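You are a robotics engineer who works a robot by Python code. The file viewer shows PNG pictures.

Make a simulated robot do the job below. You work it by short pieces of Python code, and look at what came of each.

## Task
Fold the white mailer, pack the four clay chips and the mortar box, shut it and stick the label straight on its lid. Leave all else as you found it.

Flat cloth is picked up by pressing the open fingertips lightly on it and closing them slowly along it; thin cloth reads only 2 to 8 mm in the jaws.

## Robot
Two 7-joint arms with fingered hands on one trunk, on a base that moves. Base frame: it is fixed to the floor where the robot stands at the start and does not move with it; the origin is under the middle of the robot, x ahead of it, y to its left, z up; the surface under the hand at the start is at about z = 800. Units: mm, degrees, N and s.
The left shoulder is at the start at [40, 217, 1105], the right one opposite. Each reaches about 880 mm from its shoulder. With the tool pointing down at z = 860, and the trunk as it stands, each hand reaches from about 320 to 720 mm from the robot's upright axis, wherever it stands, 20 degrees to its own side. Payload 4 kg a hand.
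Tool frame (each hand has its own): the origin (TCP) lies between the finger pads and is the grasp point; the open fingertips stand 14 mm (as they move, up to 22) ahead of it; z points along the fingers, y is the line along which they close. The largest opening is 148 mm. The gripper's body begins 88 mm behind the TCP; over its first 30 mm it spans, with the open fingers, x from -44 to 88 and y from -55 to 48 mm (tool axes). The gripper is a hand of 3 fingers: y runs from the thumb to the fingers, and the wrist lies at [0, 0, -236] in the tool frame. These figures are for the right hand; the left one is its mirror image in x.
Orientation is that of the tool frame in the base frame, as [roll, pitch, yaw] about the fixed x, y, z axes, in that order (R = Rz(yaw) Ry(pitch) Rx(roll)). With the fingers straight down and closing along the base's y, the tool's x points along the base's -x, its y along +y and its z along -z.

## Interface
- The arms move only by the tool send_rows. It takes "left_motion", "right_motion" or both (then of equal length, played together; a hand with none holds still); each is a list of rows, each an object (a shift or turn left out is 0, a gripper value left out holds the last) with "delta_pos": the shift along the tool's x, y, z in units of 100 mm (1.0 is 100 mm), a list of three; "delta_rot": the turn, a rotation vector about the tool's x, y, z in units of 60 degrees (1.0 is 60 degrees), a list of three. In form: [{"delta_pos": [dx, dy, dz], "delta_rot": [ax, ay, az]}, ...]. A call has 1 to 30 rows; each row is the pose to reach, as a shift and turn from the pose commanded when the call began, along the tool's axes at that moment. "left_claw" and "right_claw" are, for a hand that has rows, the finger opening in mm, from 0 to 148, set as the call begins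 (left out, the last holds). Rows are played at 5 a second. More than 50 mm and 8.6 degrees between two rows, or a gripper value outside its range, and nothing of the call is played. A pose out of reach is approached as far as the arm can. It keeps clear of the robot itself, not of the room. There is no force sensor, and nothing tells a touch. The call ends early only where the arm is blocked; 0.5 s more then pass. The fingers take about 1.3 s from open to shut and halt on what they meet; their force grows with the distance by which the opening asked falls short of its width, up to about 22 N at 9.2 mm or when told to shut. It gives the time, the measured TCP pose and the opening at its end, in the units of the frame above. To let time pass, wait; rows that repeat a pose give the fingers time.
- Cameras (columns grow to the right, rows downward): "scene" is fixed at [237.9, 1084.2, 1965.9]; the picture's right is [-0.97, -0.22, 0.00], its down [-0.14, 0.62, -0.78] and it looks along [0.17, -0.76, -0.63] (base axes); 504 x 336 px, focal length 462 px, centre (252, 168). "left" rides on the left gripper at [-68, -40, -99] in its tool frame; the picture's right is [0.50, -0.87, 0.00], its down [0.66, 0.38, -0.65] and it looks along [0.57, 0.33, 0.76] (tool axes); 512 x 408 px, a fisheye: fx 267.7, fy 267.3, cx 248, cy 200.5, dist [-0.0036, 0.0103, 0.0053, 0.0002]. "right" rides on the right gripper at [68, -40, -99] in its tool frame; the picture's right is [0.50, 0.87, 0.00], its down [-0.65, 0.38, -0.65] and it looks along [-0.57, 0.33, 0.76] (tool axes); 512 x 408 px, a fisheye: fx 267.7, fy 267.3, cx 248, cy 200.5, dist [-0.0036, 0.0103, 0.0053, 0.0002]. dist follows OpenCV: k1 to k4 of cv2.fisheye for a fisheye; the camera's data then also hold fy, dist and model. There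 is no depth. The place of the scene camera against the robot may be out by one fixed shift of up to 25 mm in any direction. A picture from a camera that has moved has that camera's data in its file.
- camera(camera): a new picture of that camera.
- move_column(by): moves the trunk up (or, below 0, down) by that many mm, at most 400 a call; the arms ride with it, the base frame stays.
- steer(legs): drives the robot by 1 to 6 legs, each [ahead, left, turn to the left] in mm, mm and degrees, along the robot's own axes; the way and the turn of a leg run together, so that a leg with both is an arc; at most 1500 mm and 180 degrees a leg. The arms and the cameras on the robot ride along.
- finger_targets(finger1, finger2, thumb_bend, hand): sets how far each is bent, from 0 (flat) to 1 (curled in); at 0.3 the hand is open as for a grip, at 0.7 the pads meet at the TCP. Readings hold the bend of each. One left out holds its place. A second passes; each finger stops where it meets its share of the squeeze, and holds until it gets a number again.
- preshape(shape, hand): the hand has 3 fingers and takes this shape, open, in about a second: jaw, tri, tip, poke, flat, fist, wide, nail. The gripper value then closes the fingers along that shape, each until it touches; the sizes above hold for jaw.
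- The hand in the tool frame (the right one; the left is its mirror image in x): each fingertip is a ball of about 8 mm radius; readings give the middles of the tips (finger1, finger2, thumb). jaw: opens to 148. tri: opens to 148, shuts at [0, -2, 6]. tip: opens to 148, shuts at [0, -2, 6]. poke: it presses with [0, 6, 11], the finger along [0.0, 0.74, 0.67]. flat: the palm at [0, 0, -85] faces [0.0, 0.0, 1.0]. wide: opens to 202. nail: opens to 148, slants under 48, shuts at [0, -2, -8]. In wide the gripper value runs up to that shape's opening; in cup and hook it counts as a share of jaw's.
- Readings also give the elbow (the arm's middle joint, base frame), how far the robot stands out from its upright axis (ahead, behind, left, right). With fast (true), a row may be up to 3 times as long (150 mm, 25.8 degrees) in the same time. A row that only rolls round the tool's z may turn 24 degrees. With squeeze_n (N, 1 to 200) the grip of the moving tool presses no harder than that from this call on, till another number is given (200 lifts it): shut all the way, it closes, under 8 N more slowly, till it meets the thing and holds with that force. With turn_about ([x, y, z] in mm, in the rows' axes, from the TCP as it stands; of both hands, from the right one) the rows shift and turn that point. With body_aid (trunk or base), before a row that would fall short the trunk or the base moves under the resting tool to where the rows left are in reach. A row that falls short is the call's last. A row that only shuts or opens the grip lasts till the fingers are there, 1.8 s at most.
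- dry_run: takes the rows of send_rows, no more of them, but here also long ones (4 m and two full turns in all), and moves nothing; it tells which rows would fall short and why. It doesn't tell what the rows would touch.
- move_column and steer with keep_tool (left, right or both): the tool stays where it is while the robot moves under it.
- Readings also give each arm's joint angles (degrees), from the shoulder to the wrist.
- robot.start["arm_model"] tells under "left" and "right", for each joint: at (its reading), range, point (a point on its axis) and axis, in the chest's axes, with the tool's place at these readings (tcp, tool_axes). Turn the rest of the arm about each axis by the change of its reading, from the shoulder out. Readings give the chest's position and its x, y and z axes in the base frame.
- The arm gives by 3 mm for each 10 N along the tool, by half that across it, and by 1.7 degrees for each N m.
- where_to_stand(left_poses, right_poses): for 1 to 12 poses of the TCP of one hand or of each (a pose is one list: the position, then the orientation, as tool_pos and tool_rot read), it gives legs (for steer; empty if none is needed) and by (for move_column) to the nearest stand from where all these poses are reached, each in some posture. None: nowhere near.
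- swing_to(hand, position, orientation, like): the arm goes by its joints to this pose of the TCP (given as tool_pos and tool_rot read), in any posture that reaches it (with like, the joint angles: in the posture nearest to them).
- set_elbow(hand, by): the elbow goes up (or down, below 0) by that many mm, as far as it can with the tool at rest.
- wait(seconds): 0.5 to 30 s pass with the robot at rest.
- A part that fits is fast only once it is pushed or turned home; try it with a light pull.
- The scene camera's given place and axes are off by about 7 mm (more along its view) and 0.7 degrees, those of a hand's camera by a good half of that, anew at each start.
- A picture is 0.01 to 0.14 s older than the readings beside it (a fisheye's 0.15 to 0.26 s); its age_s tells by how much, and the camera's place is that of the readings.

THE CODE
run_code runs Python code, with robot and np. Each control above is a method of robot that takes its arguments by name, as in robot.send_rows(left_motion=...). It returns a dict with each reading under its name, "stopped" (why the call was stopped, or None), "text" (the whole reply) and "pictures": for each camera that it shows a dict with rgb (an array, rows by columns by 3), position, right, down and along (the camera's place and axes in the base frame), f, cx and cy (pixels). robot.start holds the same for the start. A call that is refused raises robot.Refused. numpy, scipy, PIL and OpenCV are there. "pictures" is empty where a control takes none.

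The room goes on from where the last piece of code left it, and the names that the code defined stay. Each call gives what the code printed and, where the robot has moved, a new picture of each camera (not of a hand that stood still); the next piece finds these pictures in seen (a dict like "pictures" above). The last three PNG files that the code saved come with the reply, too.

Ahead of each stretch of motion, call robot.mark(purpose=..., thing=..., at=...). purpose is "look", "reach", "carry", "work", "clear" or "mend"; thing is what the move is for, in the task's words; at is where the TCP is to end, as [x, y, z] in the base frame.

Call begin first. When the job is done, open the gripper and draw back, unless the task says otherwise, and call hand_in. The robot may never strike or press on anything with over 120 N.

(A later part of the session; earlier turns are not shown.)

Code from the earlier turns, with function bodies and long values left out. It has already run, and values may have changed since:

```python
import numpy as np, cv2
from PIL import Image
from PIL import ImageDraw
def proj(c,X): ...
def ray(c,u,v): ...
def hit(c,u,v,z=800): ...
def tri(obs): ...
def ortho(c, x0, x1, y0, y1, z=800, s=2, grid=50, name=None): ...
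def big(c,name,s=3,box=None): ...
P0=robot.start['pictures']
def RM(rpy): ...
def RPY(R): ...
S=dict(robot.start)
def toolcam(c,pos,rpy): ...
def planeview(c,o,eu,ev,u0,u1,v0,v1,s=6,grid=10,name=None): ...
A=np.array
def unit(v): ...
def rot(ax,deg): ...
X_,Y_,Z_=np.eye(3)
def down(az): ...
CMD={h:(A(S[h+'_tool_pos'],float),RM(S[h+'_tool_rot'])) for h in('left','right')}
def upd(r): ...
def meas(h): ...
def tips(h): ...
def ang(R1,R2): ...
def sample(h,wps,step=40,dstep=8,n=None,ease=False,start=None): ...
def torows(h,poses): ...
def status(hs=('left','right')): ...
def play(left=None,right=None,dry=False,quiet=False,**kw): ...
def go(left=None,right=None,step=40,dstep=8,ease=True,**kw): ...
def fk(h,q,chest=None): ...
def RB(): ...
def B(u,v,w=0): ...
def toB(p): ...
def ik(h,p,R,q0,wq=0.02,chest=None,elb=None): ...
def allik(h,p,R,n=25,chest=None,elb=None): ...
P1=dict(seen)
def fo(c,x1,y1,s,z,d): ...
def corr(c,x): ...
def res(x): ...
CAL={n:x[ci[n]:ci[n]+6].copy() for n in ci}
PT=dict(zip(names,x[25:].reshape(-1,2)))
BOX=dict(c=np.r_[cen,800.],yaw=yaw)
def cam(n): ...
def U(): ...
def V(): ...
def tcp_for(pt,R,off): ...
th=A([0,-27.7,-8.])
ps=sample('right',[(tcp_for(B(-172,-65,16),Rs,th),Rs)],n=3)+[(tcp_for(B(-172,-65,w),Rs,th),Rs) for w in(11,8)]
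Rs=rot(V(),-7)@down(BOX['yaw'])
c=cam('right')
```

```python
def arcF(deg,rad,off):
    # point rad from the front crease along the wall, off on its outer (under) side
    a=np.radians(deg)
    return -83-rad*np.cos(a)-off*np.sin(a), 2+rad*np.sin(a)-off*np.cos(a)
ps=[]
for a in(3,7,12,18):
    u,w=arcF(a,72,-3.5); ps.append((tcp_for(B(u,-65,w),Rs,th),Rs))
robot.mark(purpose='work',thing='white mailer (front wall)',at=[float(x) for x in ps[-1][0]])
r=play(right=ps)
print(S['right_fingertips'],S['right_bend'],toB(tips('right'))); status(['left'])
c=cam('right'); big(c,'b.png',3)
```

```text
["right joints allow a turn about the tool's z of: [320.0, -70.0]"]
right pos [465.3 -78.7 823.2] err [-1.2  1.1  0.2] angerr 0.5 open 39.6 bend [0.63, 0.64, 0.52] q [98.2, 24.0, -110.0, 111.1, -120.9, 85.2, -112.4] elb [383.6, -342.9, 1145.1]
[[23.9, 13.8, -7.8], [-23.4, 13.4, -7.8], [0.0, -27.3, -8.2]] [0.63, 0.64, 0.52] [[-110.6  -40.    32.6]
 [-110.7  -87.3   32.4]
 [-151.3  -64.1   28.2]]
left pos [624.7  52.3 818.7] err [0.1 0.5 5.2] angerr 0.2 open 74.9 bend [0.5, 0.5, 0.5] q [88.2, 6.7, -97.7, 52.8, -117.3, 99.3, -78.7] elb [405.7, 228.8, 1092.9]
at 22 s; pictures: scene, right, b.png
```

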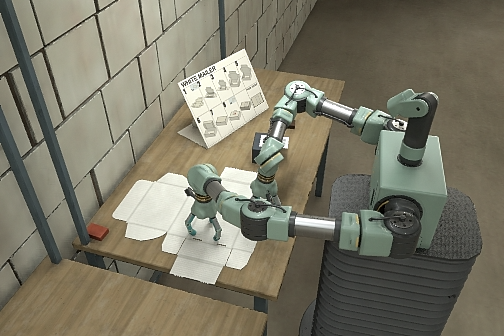

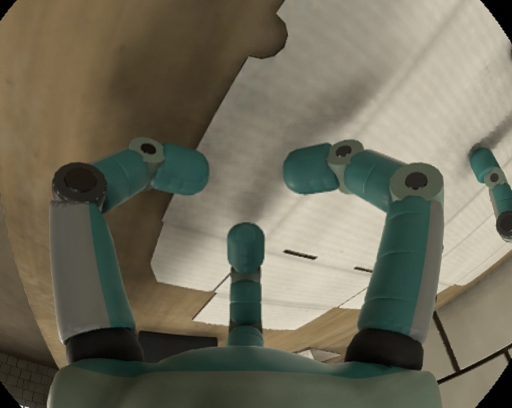

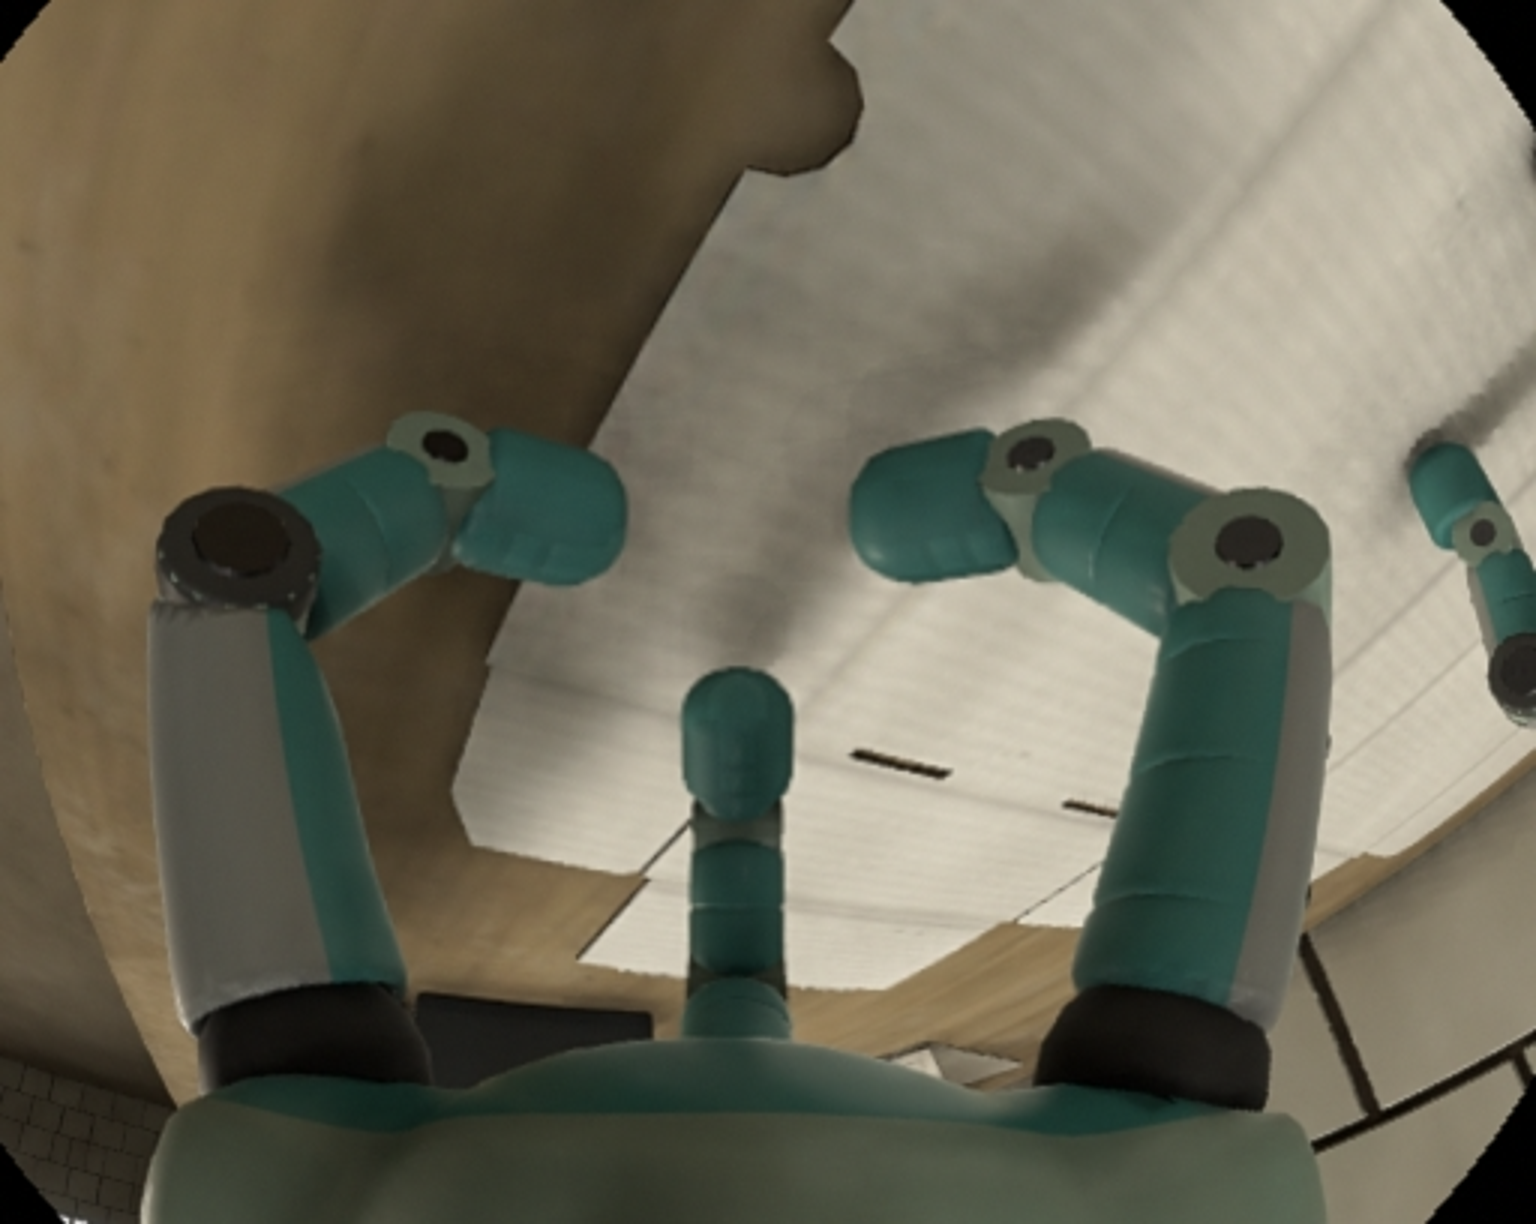

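```python
ortho(c,380,720,-320,40,s=4,grid=20,name='a.png',z=802.7)
cl_=cam('left'); ortho(cl_,400,800,-180,290,s=3,grid=20,name='b.png',z=802.7)
for k in('nR','fwR','R1f','R1b','rfF','L2f','cFL','cBL','lfF','lfB','eBL'): print(k,PT[k])
```

```text
nR [438.9 -22. ]
fwR [ 429.8 -133.7]
R1f [ 524.4 -138.6]
R1b [ 557.3 -140.3]
rfF [ 495.3 -294.8]
L2f [629.3  92.2]
cFL [520.8 105.2]
cBL [685.6  91.1]
lfF [541.1 256.6]
lfB [690.2 243.2]
eBL [743.6 162.6]
at 22 s; pictures: a.png, b.png
```

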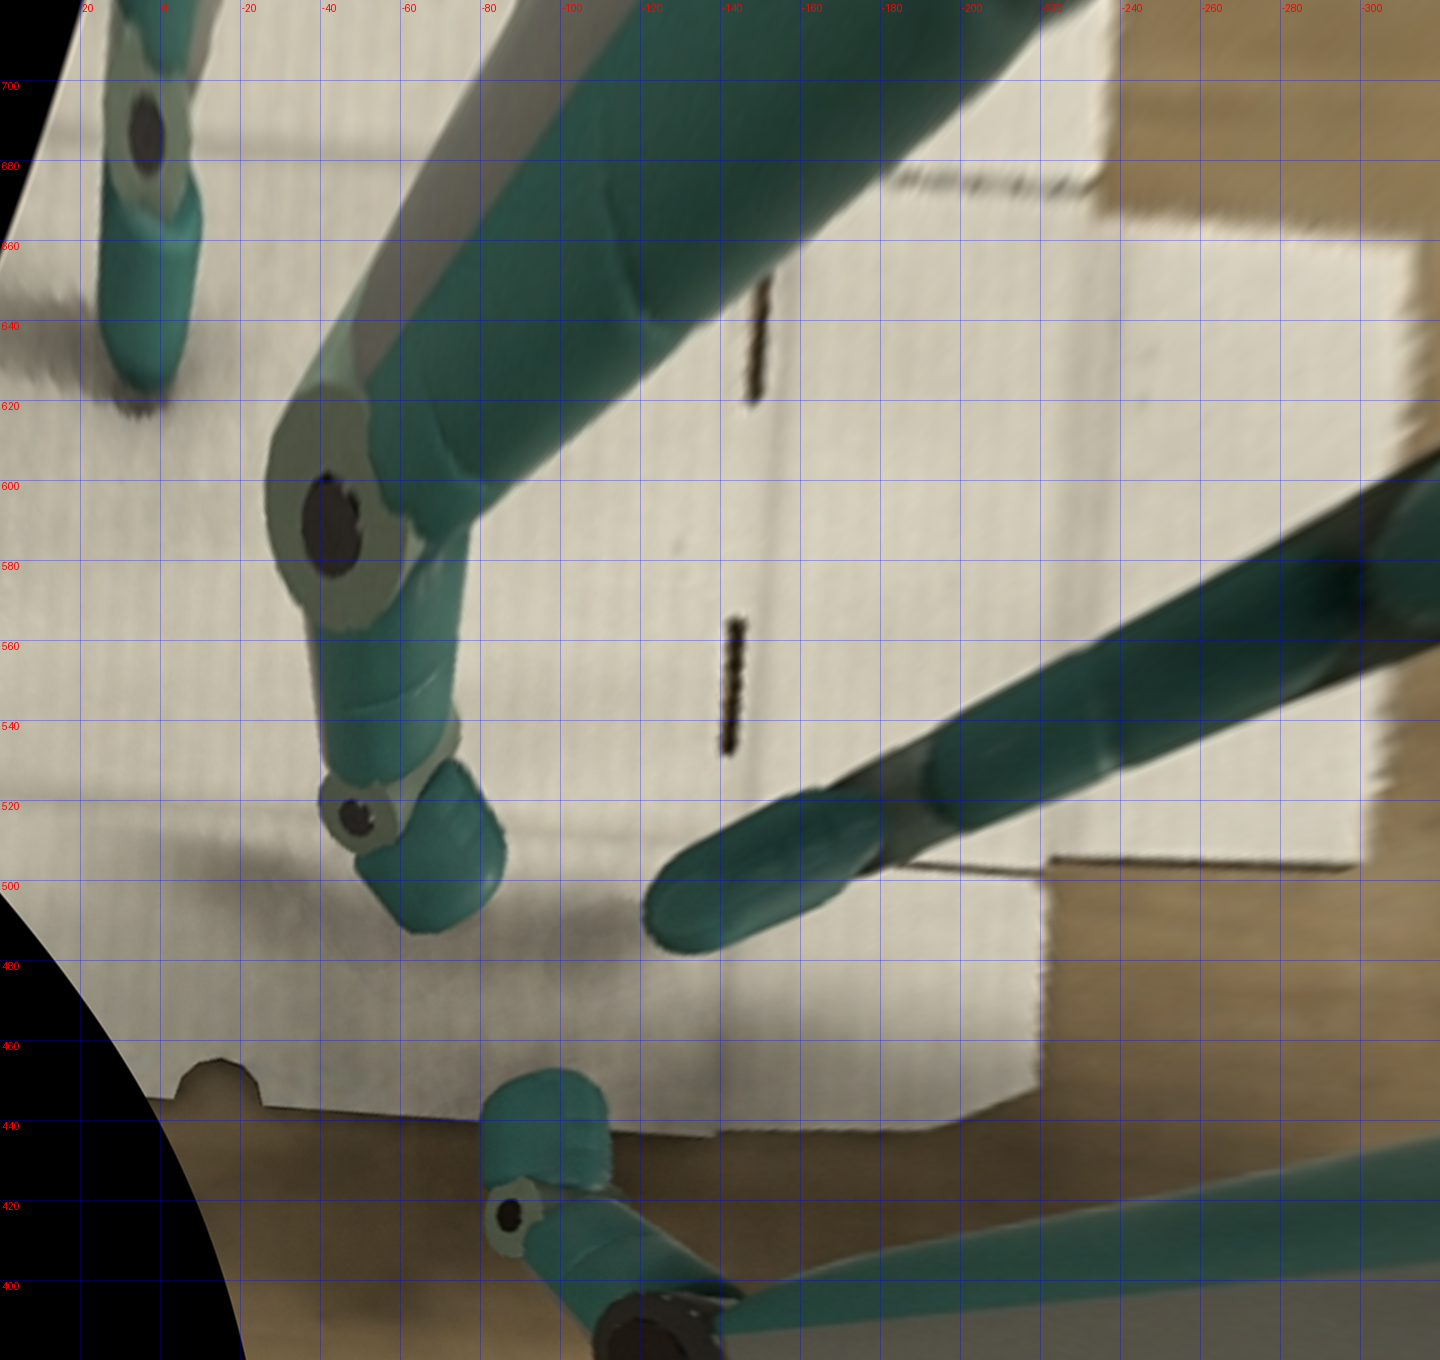

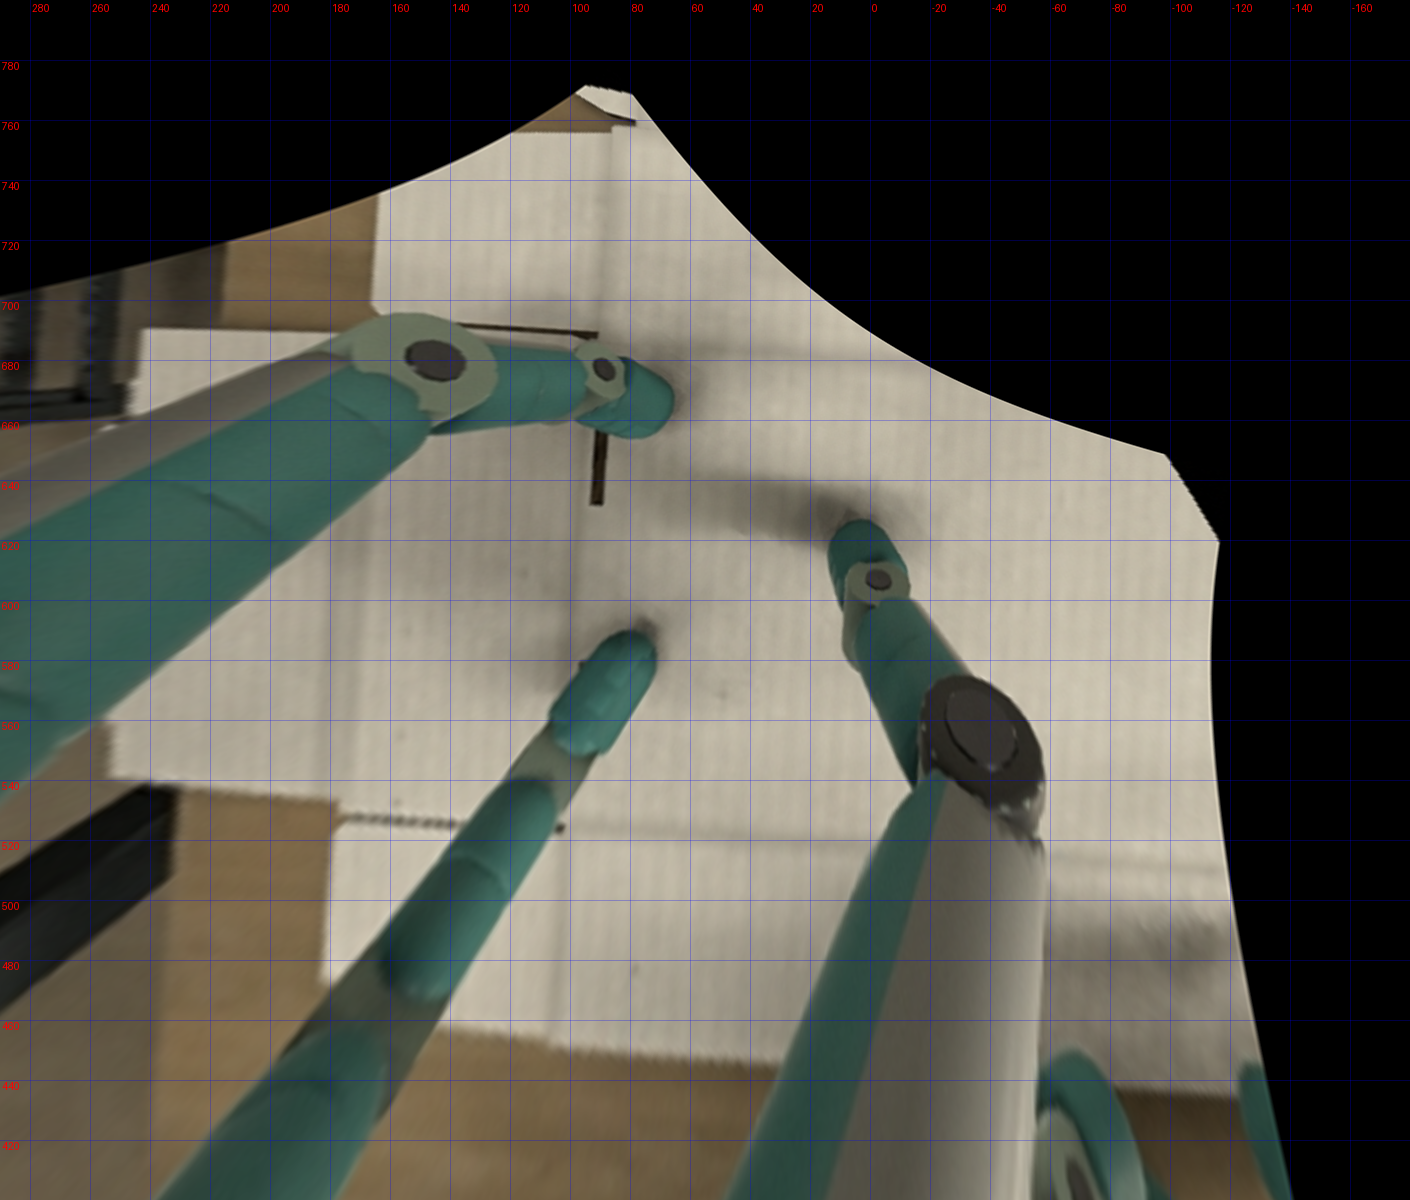

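```python
def bview(c,u0,u1,v0,v1,w=2.7,s=3,grid=20,name=None):
    # box frame: up = +u, right = -v  (labels on top are -v)
    return planeview(c,B(0,0,w),-V(),U(),-v1,-v0,u0,u1,s=s,grid=grid,name=name)
bview(corr(P1['scene'],CAL['scene']),-300,400,-330,340,s=2,name='a.png')
bview(corr(P0['right'],CAL['right']),60,420,-240,220,s=3,name='b.png')
bview(corr(P0['left'],CAL['left']),-320,-100,-330,300,w=0,s=2.5,name='c.png')
```

```text
at 22 s; pictures: a.png, b.png, c.png
```

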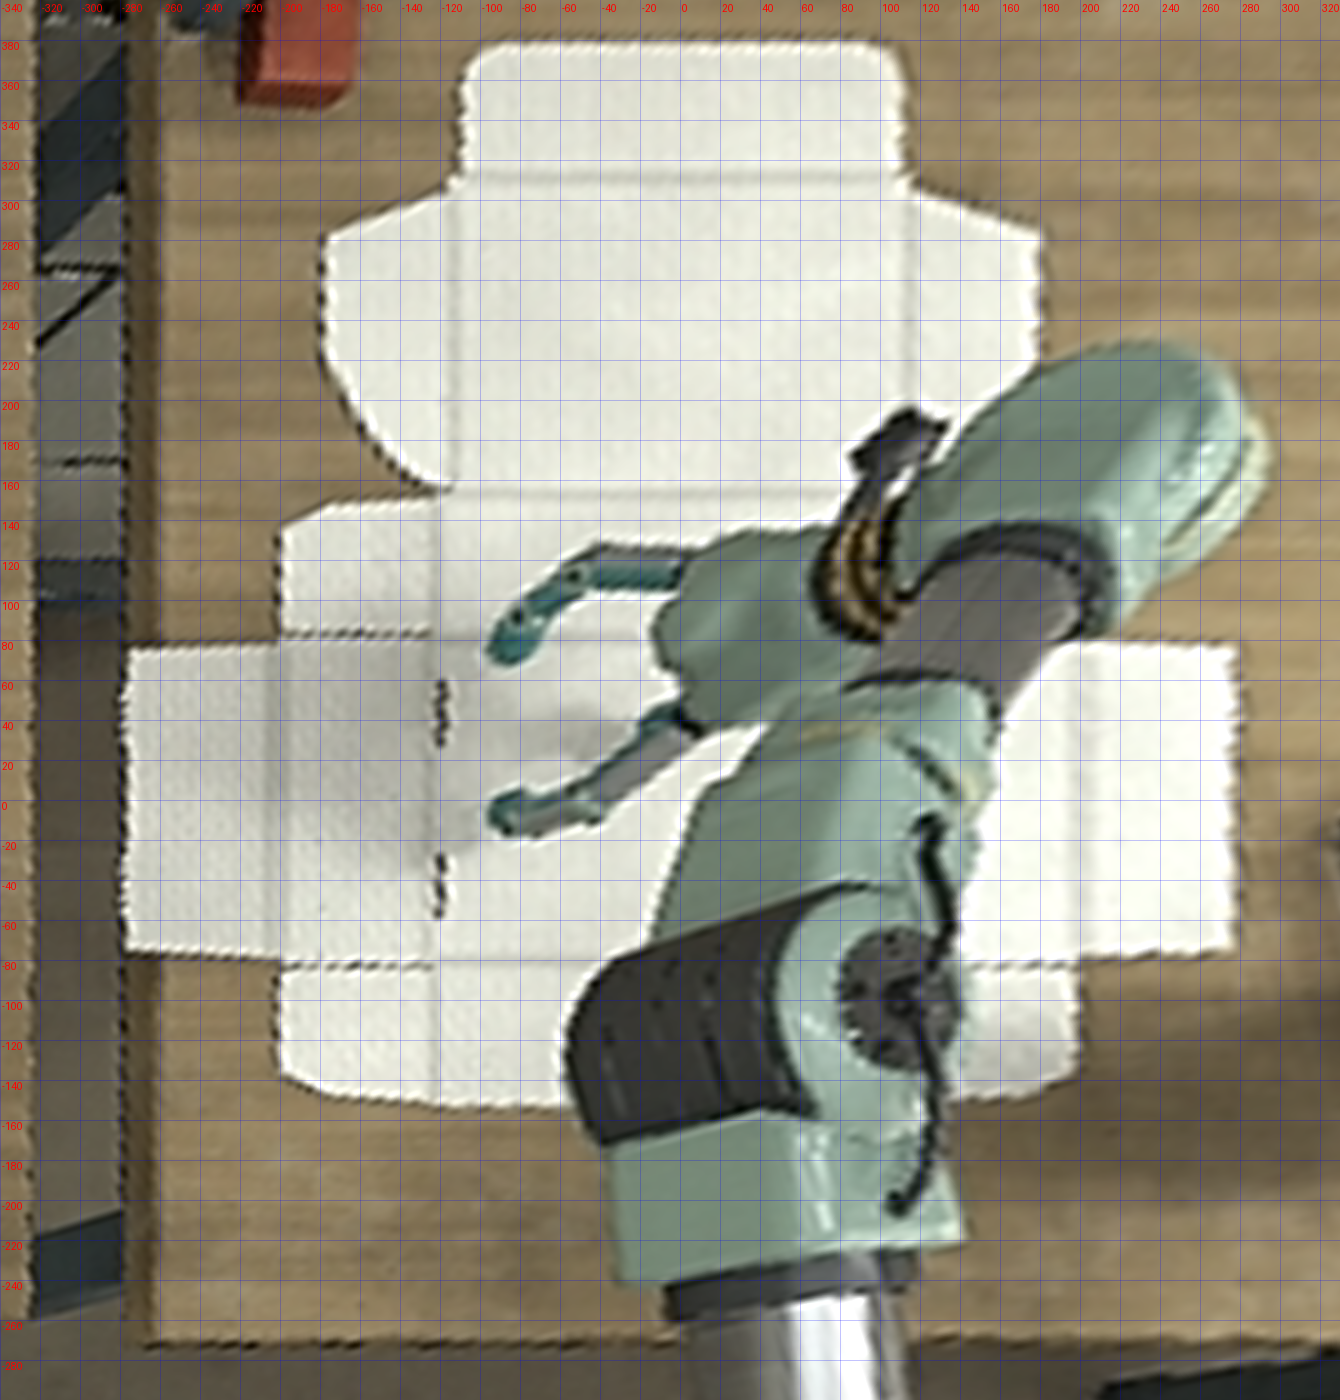

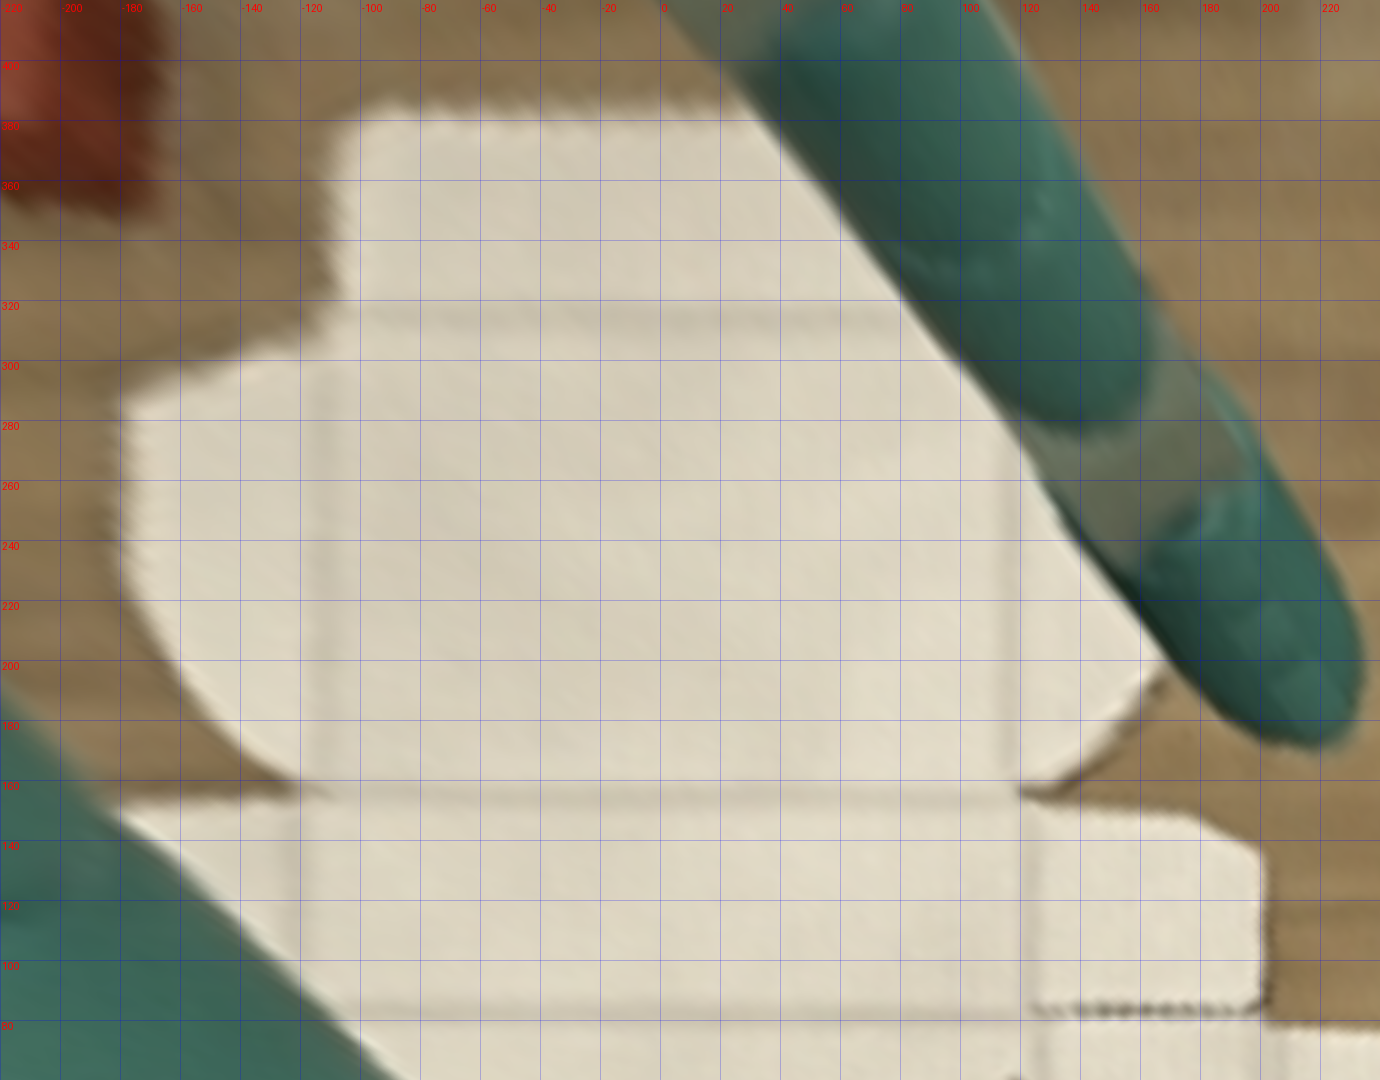

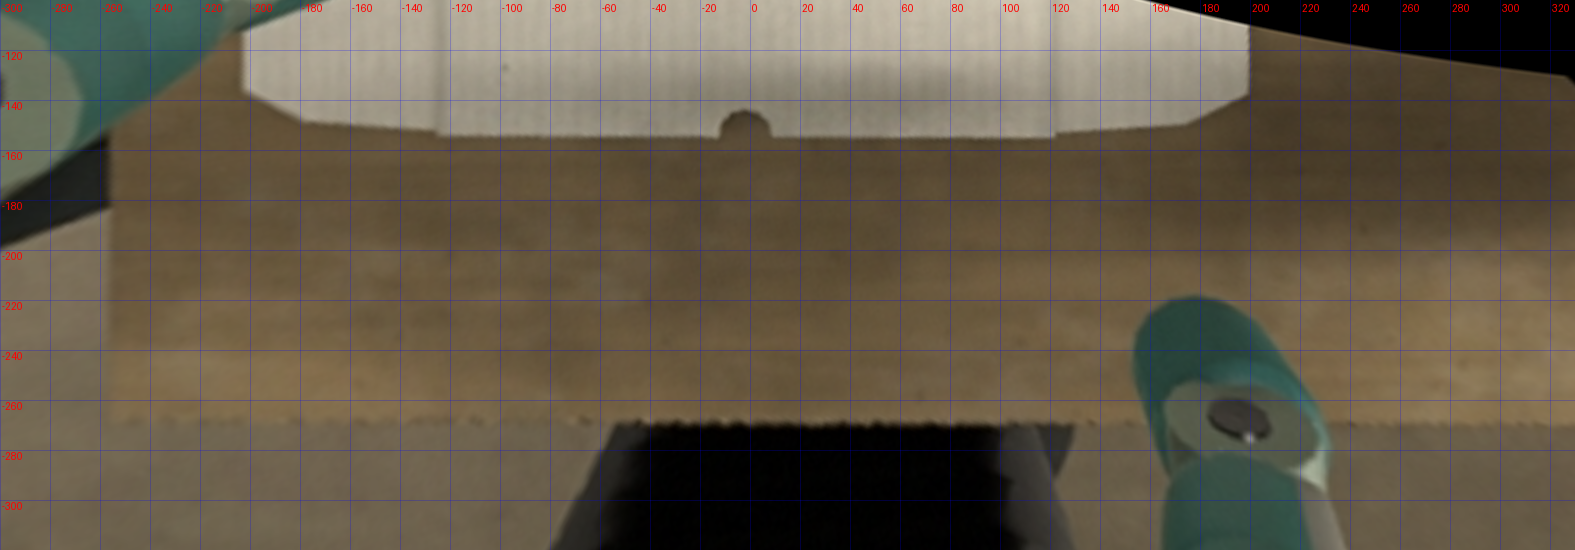

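```python
TAB=dict(BOX); TAB['c']=BOX['c'].copy()
def T(u,v,w=0): return TAB['c']+rot(Z_,TAB['yaw'])@A([u,v,w],float)
def toT(p): return (A(p,float)-TAB['c'])@rot(Z_,TAB['yaw'])
cen0=T(4.7,0); pl,Rl=CMD['left']
dR=rot(Z_,-0.9)
cen1=T(4.7-70,0)
pl1=cen1+dR@(pl-cen0); pl1[2]=815.5; Rl1=dR@Rl
BOX=dict(c=cen1,yaw=TAB['yaw'])
Rp=down(BOX['yaw'])
pr=B(-180,-65,45)
mk=lambda purpose,thing,at: robot.mark(purpose=purpose,thing=thing,at=[round(float(x),1) for x in at])
go(left=[(pl1,Rl1)],right=[(pr,Rp)],step=18,dry=True)
go(right=[(pr,Rp),(B(-175,-65,-8),Rp)],dry=True)
mk('work','white mailer (pull it over the table edge)',pl1-159*U())
r=go(left=[(pl1,Rl1)],right=[(CMD['right'][0]+A([-15,0,15]),CMD['right'][1]),(pr,Rp)],step=20)
cl_=cam('left'); bview(cl_,-200,200,-200,300,name='a.png')
```

```text
every row is in reach
left fingertips at the last pose, as now bent (base frame): [[596.0, 77.0, 811.0], [519.0, 83.0, 811.0], [551.0, 12.0, 811.0]]
right fingertips at the last pose, as now bent (base frame): [[359.0, -47.0, 853.0], [356.0, -95.0, 853.0], [316.0, -68.0, 853.0]]
every row is in reach
right fingertips at the last pose, as now bent (base frame): [[364.0, -48.0, 800.0], [361.0, -95.0, 800.0], [321.0, -68.0, 800.0]]
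["left joints allow a turn about the tool's z of: [110.0, -260.0]", "right joints allow a turn about the tool's z of: [310.0, -80.0]"]
left pos [555.4  59.3 817.7] err [-0.6  2.3  2.2] angerr 0.1 open 76.3 bend [0.5, 0.49, 0.5] q [88.7, 16.3, -97.2, 79.3, -120.5, 98.7, -62.4] elb [398.3, 289.8, 1095.2]
right pos [344.5 -69.6 845.2] err [0.9 0.3 0.2] angerr 0.2 open 39.6 bend [0.63, 0.64, 0.52] q [99.1, 23.7, -105.8, 130.4, -118.5, 90.0, -96.2] elb [382.2, -338.1, 1152.5]
at 24 s; pictures: scene, right, left, a.png
```

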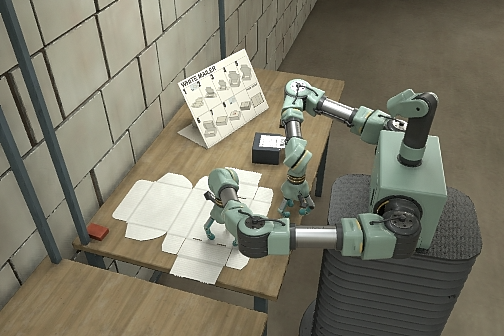

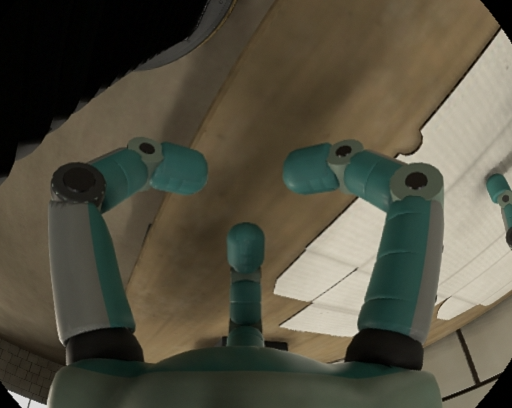

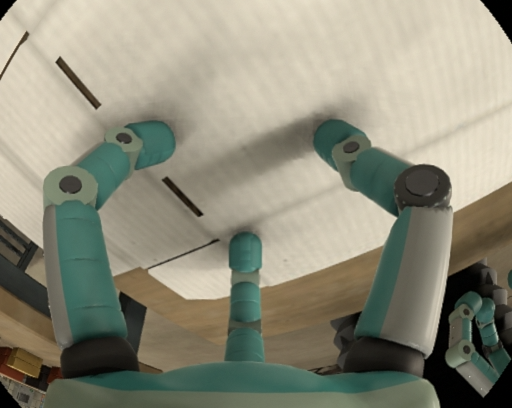

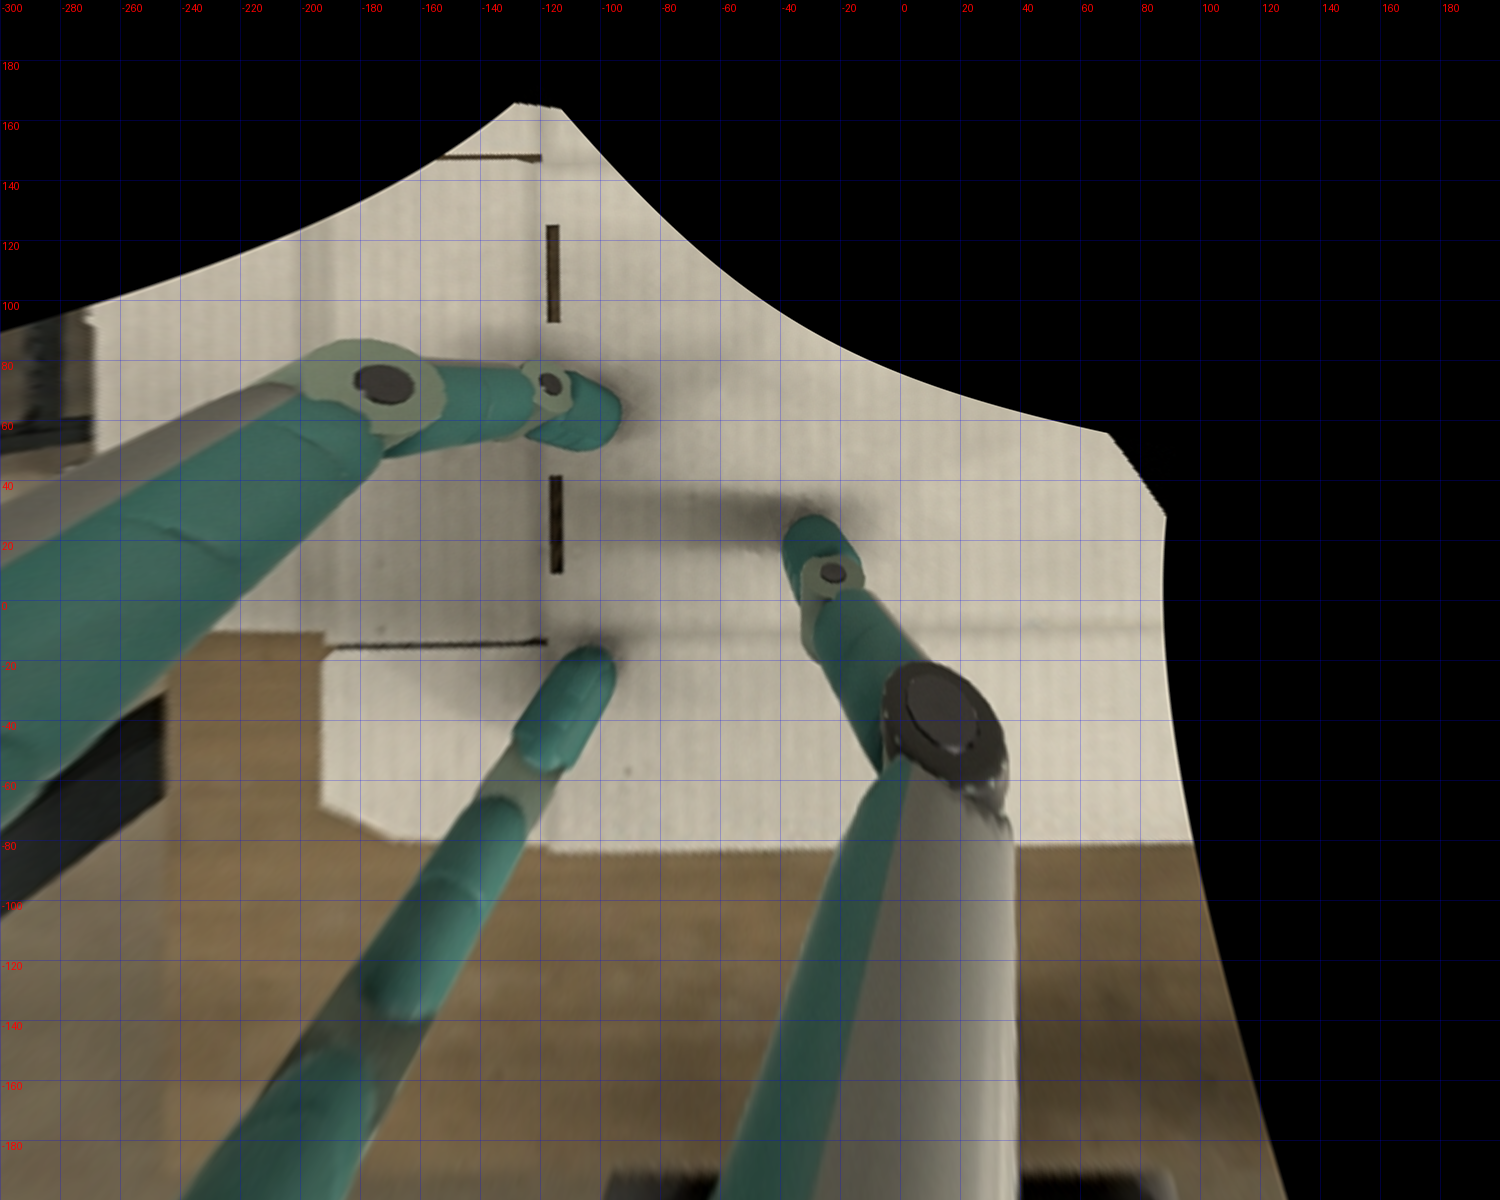

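```python
pl,Rl=CMD['left']
p0=pl.copy(); p0[2]=811
p1=p0-70*U()
mk('mend','white mailer (pull it over the table edge)',p1)
ps=[(pl,Rl),(pl*0.5+p0*0.5,Rl),(p0,Rl)]
r=play(left=ps,left_claw=148)
print(S['left_fingertips'],tips('left'))
r=go(left=[(p1,Rl)],step=16)
print(S['left_fingertips'],tips('left'))
cl_=cam('left'); bview(cl_,-250,150,-200,300,w=0.5,name='a.png')
```

```text
["left joints allow a turn about the tool's z of: [110.0, -260.0]"]
left pos [556.   58.8 815.1] err [-0.   1.8  4.1] angerr 0.2 open 147.6 bend [0.29, 0.3, 0.3] q [88.3, 16.4, -97.2, 79.4, -120.7, 98.3, -62.1] elb [402.2, 288.7, 1094.6]
[[-71.6, 40.8, 5.0], [71.1, 41.1, 5.1], [0.4, -83.1, 5.9]] [[631.   92.9 810.2]
 [488.9 106.2 809.8]
 [548.1 -23.9 809.3]]
["left joints allow a turn about the tool's z of: [130.0, -250.0]"]
left pos [486.   65.5 814. ] err [-0.3  2.9  3. ] angerr 0.9 open 147.4 bend [0.29, 0.3, 0.29] q [87.8, 22.3, -97.0, 99.3, -124.2, 98.6, -48.0] elb [387.8, 330.5, 1088.7]
[[-72.4, 40.4, 4.5], [71.8, 40.8, 5.7], [0.3, -83.5, 4.5]] [[561.8  99.1 810.3]
 [418.3 112.6 807.1]
 [478.2 -17.7 809.9]]
at 28 s; pictures: scene, left, a.png
```

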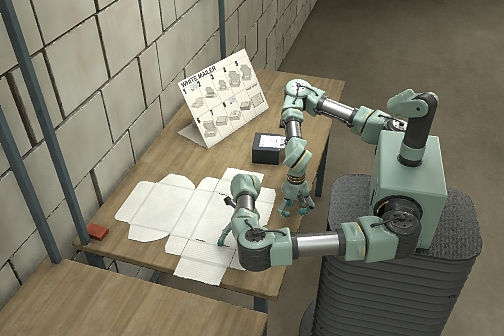

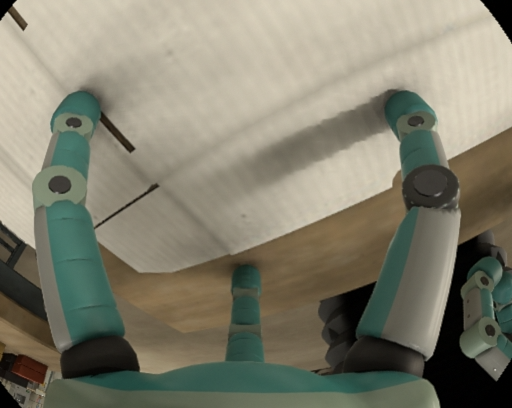

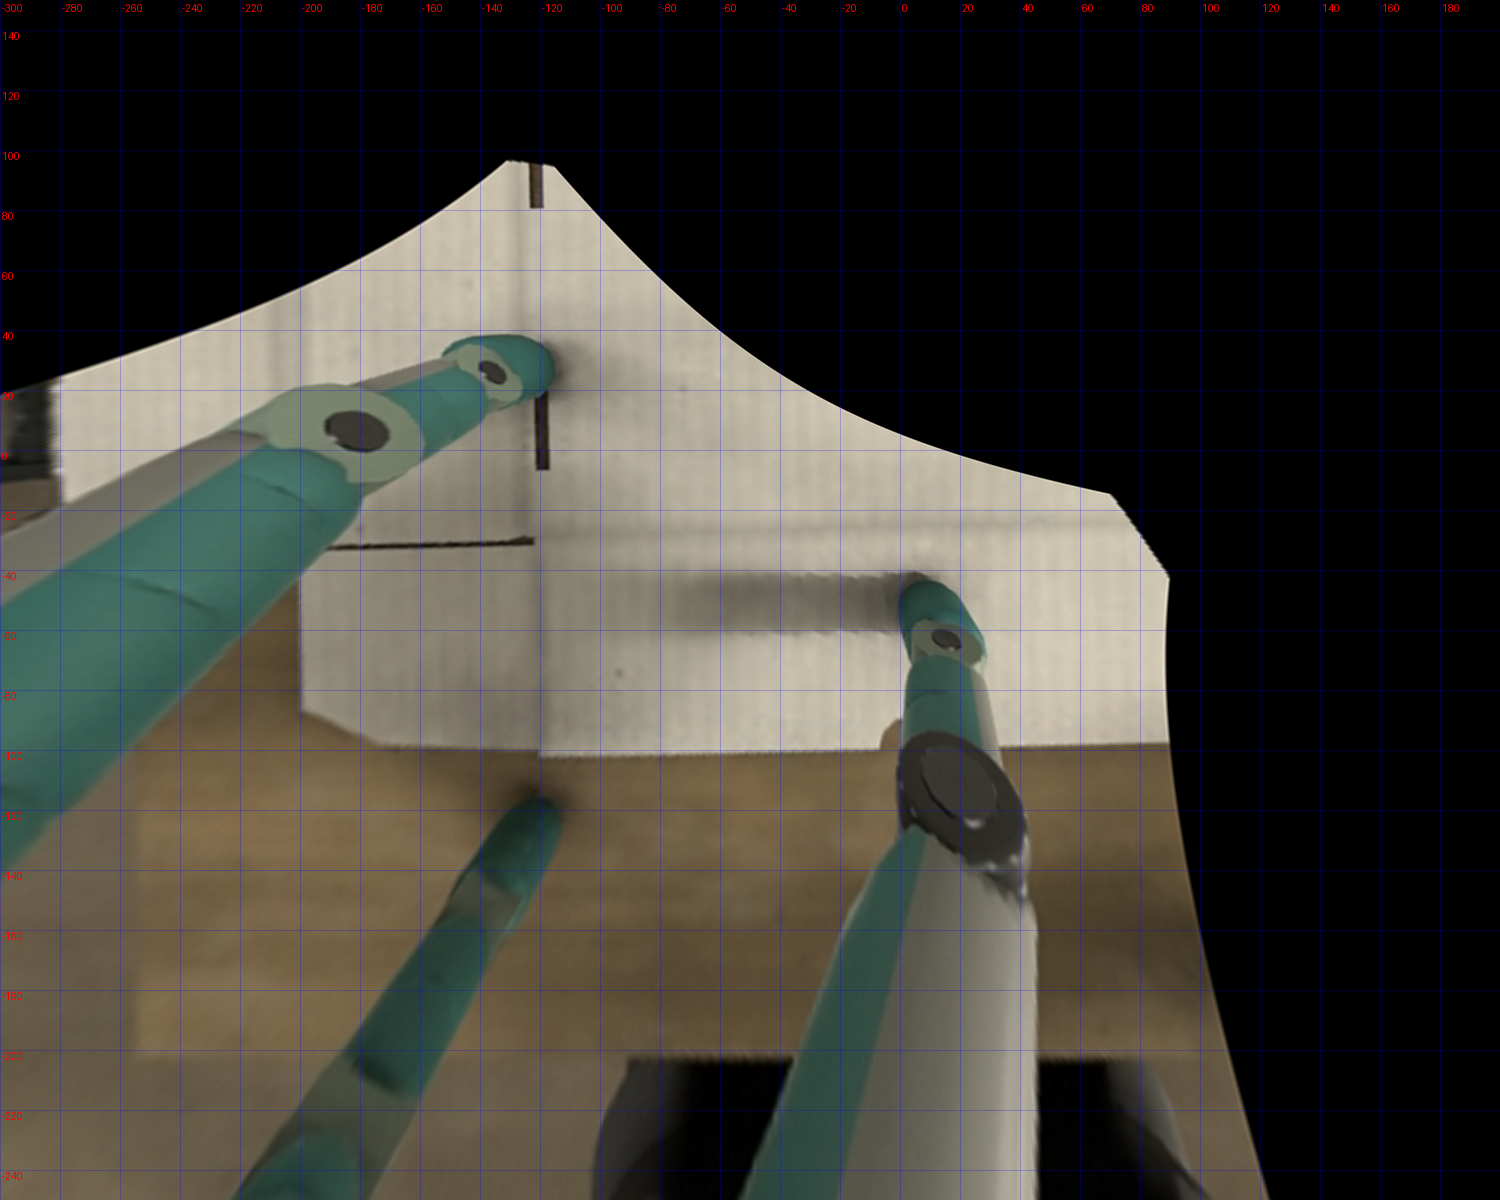

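```python
MP=dict(cFL=(-83,123.4),cFR=(-83,-123.4),cBL=(83,123.4),cBR=(83,-123.4),L1f=(-59.4,119.5),L1b=(-26.3,119.5),L2f=(26.4,119.5),L2b=(60,119.5),
 R1f=(-59.4,-119.5),R1b=(-26.3,-119.5),R2f=(26.4,-119.5),R2b=(60,-119.5),fwL=(-154,123),fwR=(-154,-123),nL=(-154,10.7),nR=(-154,-10.7),
 lfF=(-75.3,276),lfB=(75.3,276),rfF=(-75.3,-276),rfB=(75.3,-276))
def fitflat(pts):
    # pts: {name: base xy}
    global BOX
    M=A([MP[k] if isinstance(k,str) else k for k in pts],float); Q=A([v[:2] for v in pts.values()])
    m,q=M.mean(0),Q.mean(0); H=(M-m).T@(Q-q); a=np.arctan2(H[0,1]-H[1,0],H[0,0]+H[1,1]); R=rot(Z_,np.degrees(a))[:2,:2]
    t=q-R@m; print('fit',t,'yaw %.2f'%np.degrees(a),'res',np.linalg.norm(M@R.T+t-Q,axis=1))
    BOX=dict(c=np.r_[t,800.],yaw=np.degrees(a))
def pk(c,px,u1,v1,s,w,z=802):
    return hit(c,*proj(c,B(u1-px[1]/s,v1-px[0]/s,w)),z)
fitflat({k:pk(cl_,p,150,300,3,0.5) for k,p in dict(cFL=(534,541),L1f=(543,470),L2f=(536,208),fwL=(540,757),nL=(880,750)).items()})
print(toT(BOX['c']))
# hinge model: angles in degrees, 0 = flat
ANG=dict(F=0,Bk=0,eFL=0,eFR=0,eBL=0,eBR=0,L=0,L2=0,L3=0,R=0,R2=0,R3=0,lid=0,wL=0,wR=0,tuck=0)
def panels(a=None,w0=0.7):
    a={**ANG,**(a or {})}; out={}
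    def hinge(par,pt,ax,deg):
        R0,t0=par; R=rot(ax,deg); pt=A([pt[0],pt[1],w0]); return R0@R,R0@(pt-R@pt)+t0
    def add(n,Tf,poly): out[n]=(A([[p[0],p[1],w0] for p in poly])@Tf[0].T+Tf[1],Tf)
    I=(np.eye(3),np.zeros(3))
    add('base',I,[(-82,-125),(-82,125),(82,125),(82,-125)])
    F=hinge(I,(-82,0),Y_,a['F']); add('F',F,[(-82,-122.5),(-154,-122.5),(-154,-10.7),(-144,0),(-154,10.7),(-154,122.5),(-82,122.5)])
    Bk=hinge(I,(82,0),-Y_,a['Bk']); add('Bk',Bk,[(82,-122.5),(154.5,-122.5),(154.5,122.5),(82,122.5)])
    lid=hinge(Bk,(154.5,0),-Y_,a['lid']); add('lid',lid,[(154.5,-114),(312,-114),(312,114),(154.5,114)])
    add('tuck',hinge(lid,(312,0),-Y_,a['tuck']),[(312,-110),(360,-110),(374,-104),(379,-90),(379,90),(374,104),(360,110),(312,110)])
    for s,n in((1,'L'),(-1,'R')):
        for d,par,k in((-1,F,'eF'),(1,Bk,'eB')):
            add(k+n,hinge(par,(0,s*122.5),s*X_,a[k+n]),[(d*84,s*122.5),(d*84,s*199.5),(d*136,s*199.5),(d*148,s*176),(d*152,s*122.5)])
        o=hinge(I,(0,s*125),s*X_,a[n]); add(n,o,[(-82,s*125),(-82,s*197.5),(82,s*197.5),(82,s*125)])
        st=hinge(o,(0,s*197.5),s*X_,a[n+'2']); add(n+'2',st,[(-79,s*197.5),(-79,s*205),(79,s*205),(79,s*197.5)])
        add(n+'3',hinge(st,(0,s*205),s*X_,a[n+'3']),[(-78,s*205),(-75.3,s*275.5),(75.3,s*275.5),(78,s*205)])
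        add('w'+n,hinge(lid,(0,s*114),s*X_,a['w'+n]),[(157,s*114),(160,s*128),(174,s*147),(196,s*166),(222,s*180),(284,s*180),(306,s*114)])
    return out
def BW(P):
    P=A(P,float)
    if BOX.get('tilt'):
        o=A([BOX['ful'],0,-1.]); P=(P-o)@rot(-Y_,BOX['tilt']).T+o
    return P@RB().T+BOX['c']
def overlay(c,name,a=None,s=3,box=None,only=None,extra=()):
    img=c['rgb']; box=box or (0,0,img.shape[1],img.shape[0])
    im=Image.fromarray(img[box[1]:box[3],box[0]:box[2]]).resize(((box[2]-box[0])*s,(box[3]-box[1])*s),Image.BICUBIC); d=ImageDraw.Draw(im,'RGBA')
    cols=[(255,0,0,170),(0,0,255,170),(0,160,0,170),(255,0,255,170)]
    for i,(n,(P,_)) in enumerate(panels(a).items()):
        if only and n not in only: continue
        W=BW(P); W=np.concatenate([np.linspace(W[j],W[(j+1)%len(W)],10) for j in range(len(W))])
        uv=(proj(c,W)+0.5-A(box[:2]))*s
        d.line([tuple(p) for p in uv],fill=cols[i%4],width=1)
    for p in extra:
        q=(proj(c,p)+0.5-A(box[:2]))*s; d.ellipse([q[0]-3,q[1]-3,q[0]+3,q[1]+3],outline=(255,128,0,255))
    im.save(name)
overlay(cam('scene'),'a.png',s=6,box=(90,140,320,310)); overlay(cam('right'),'b.png')
```

```text
fit [584.1 -24.3] yaw -3.24 res [0.4 0.2 0.4 0.2 0.4]
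[-9.2 -0.2  0. ]
at 28 s; pictures: a.png, b.png
```

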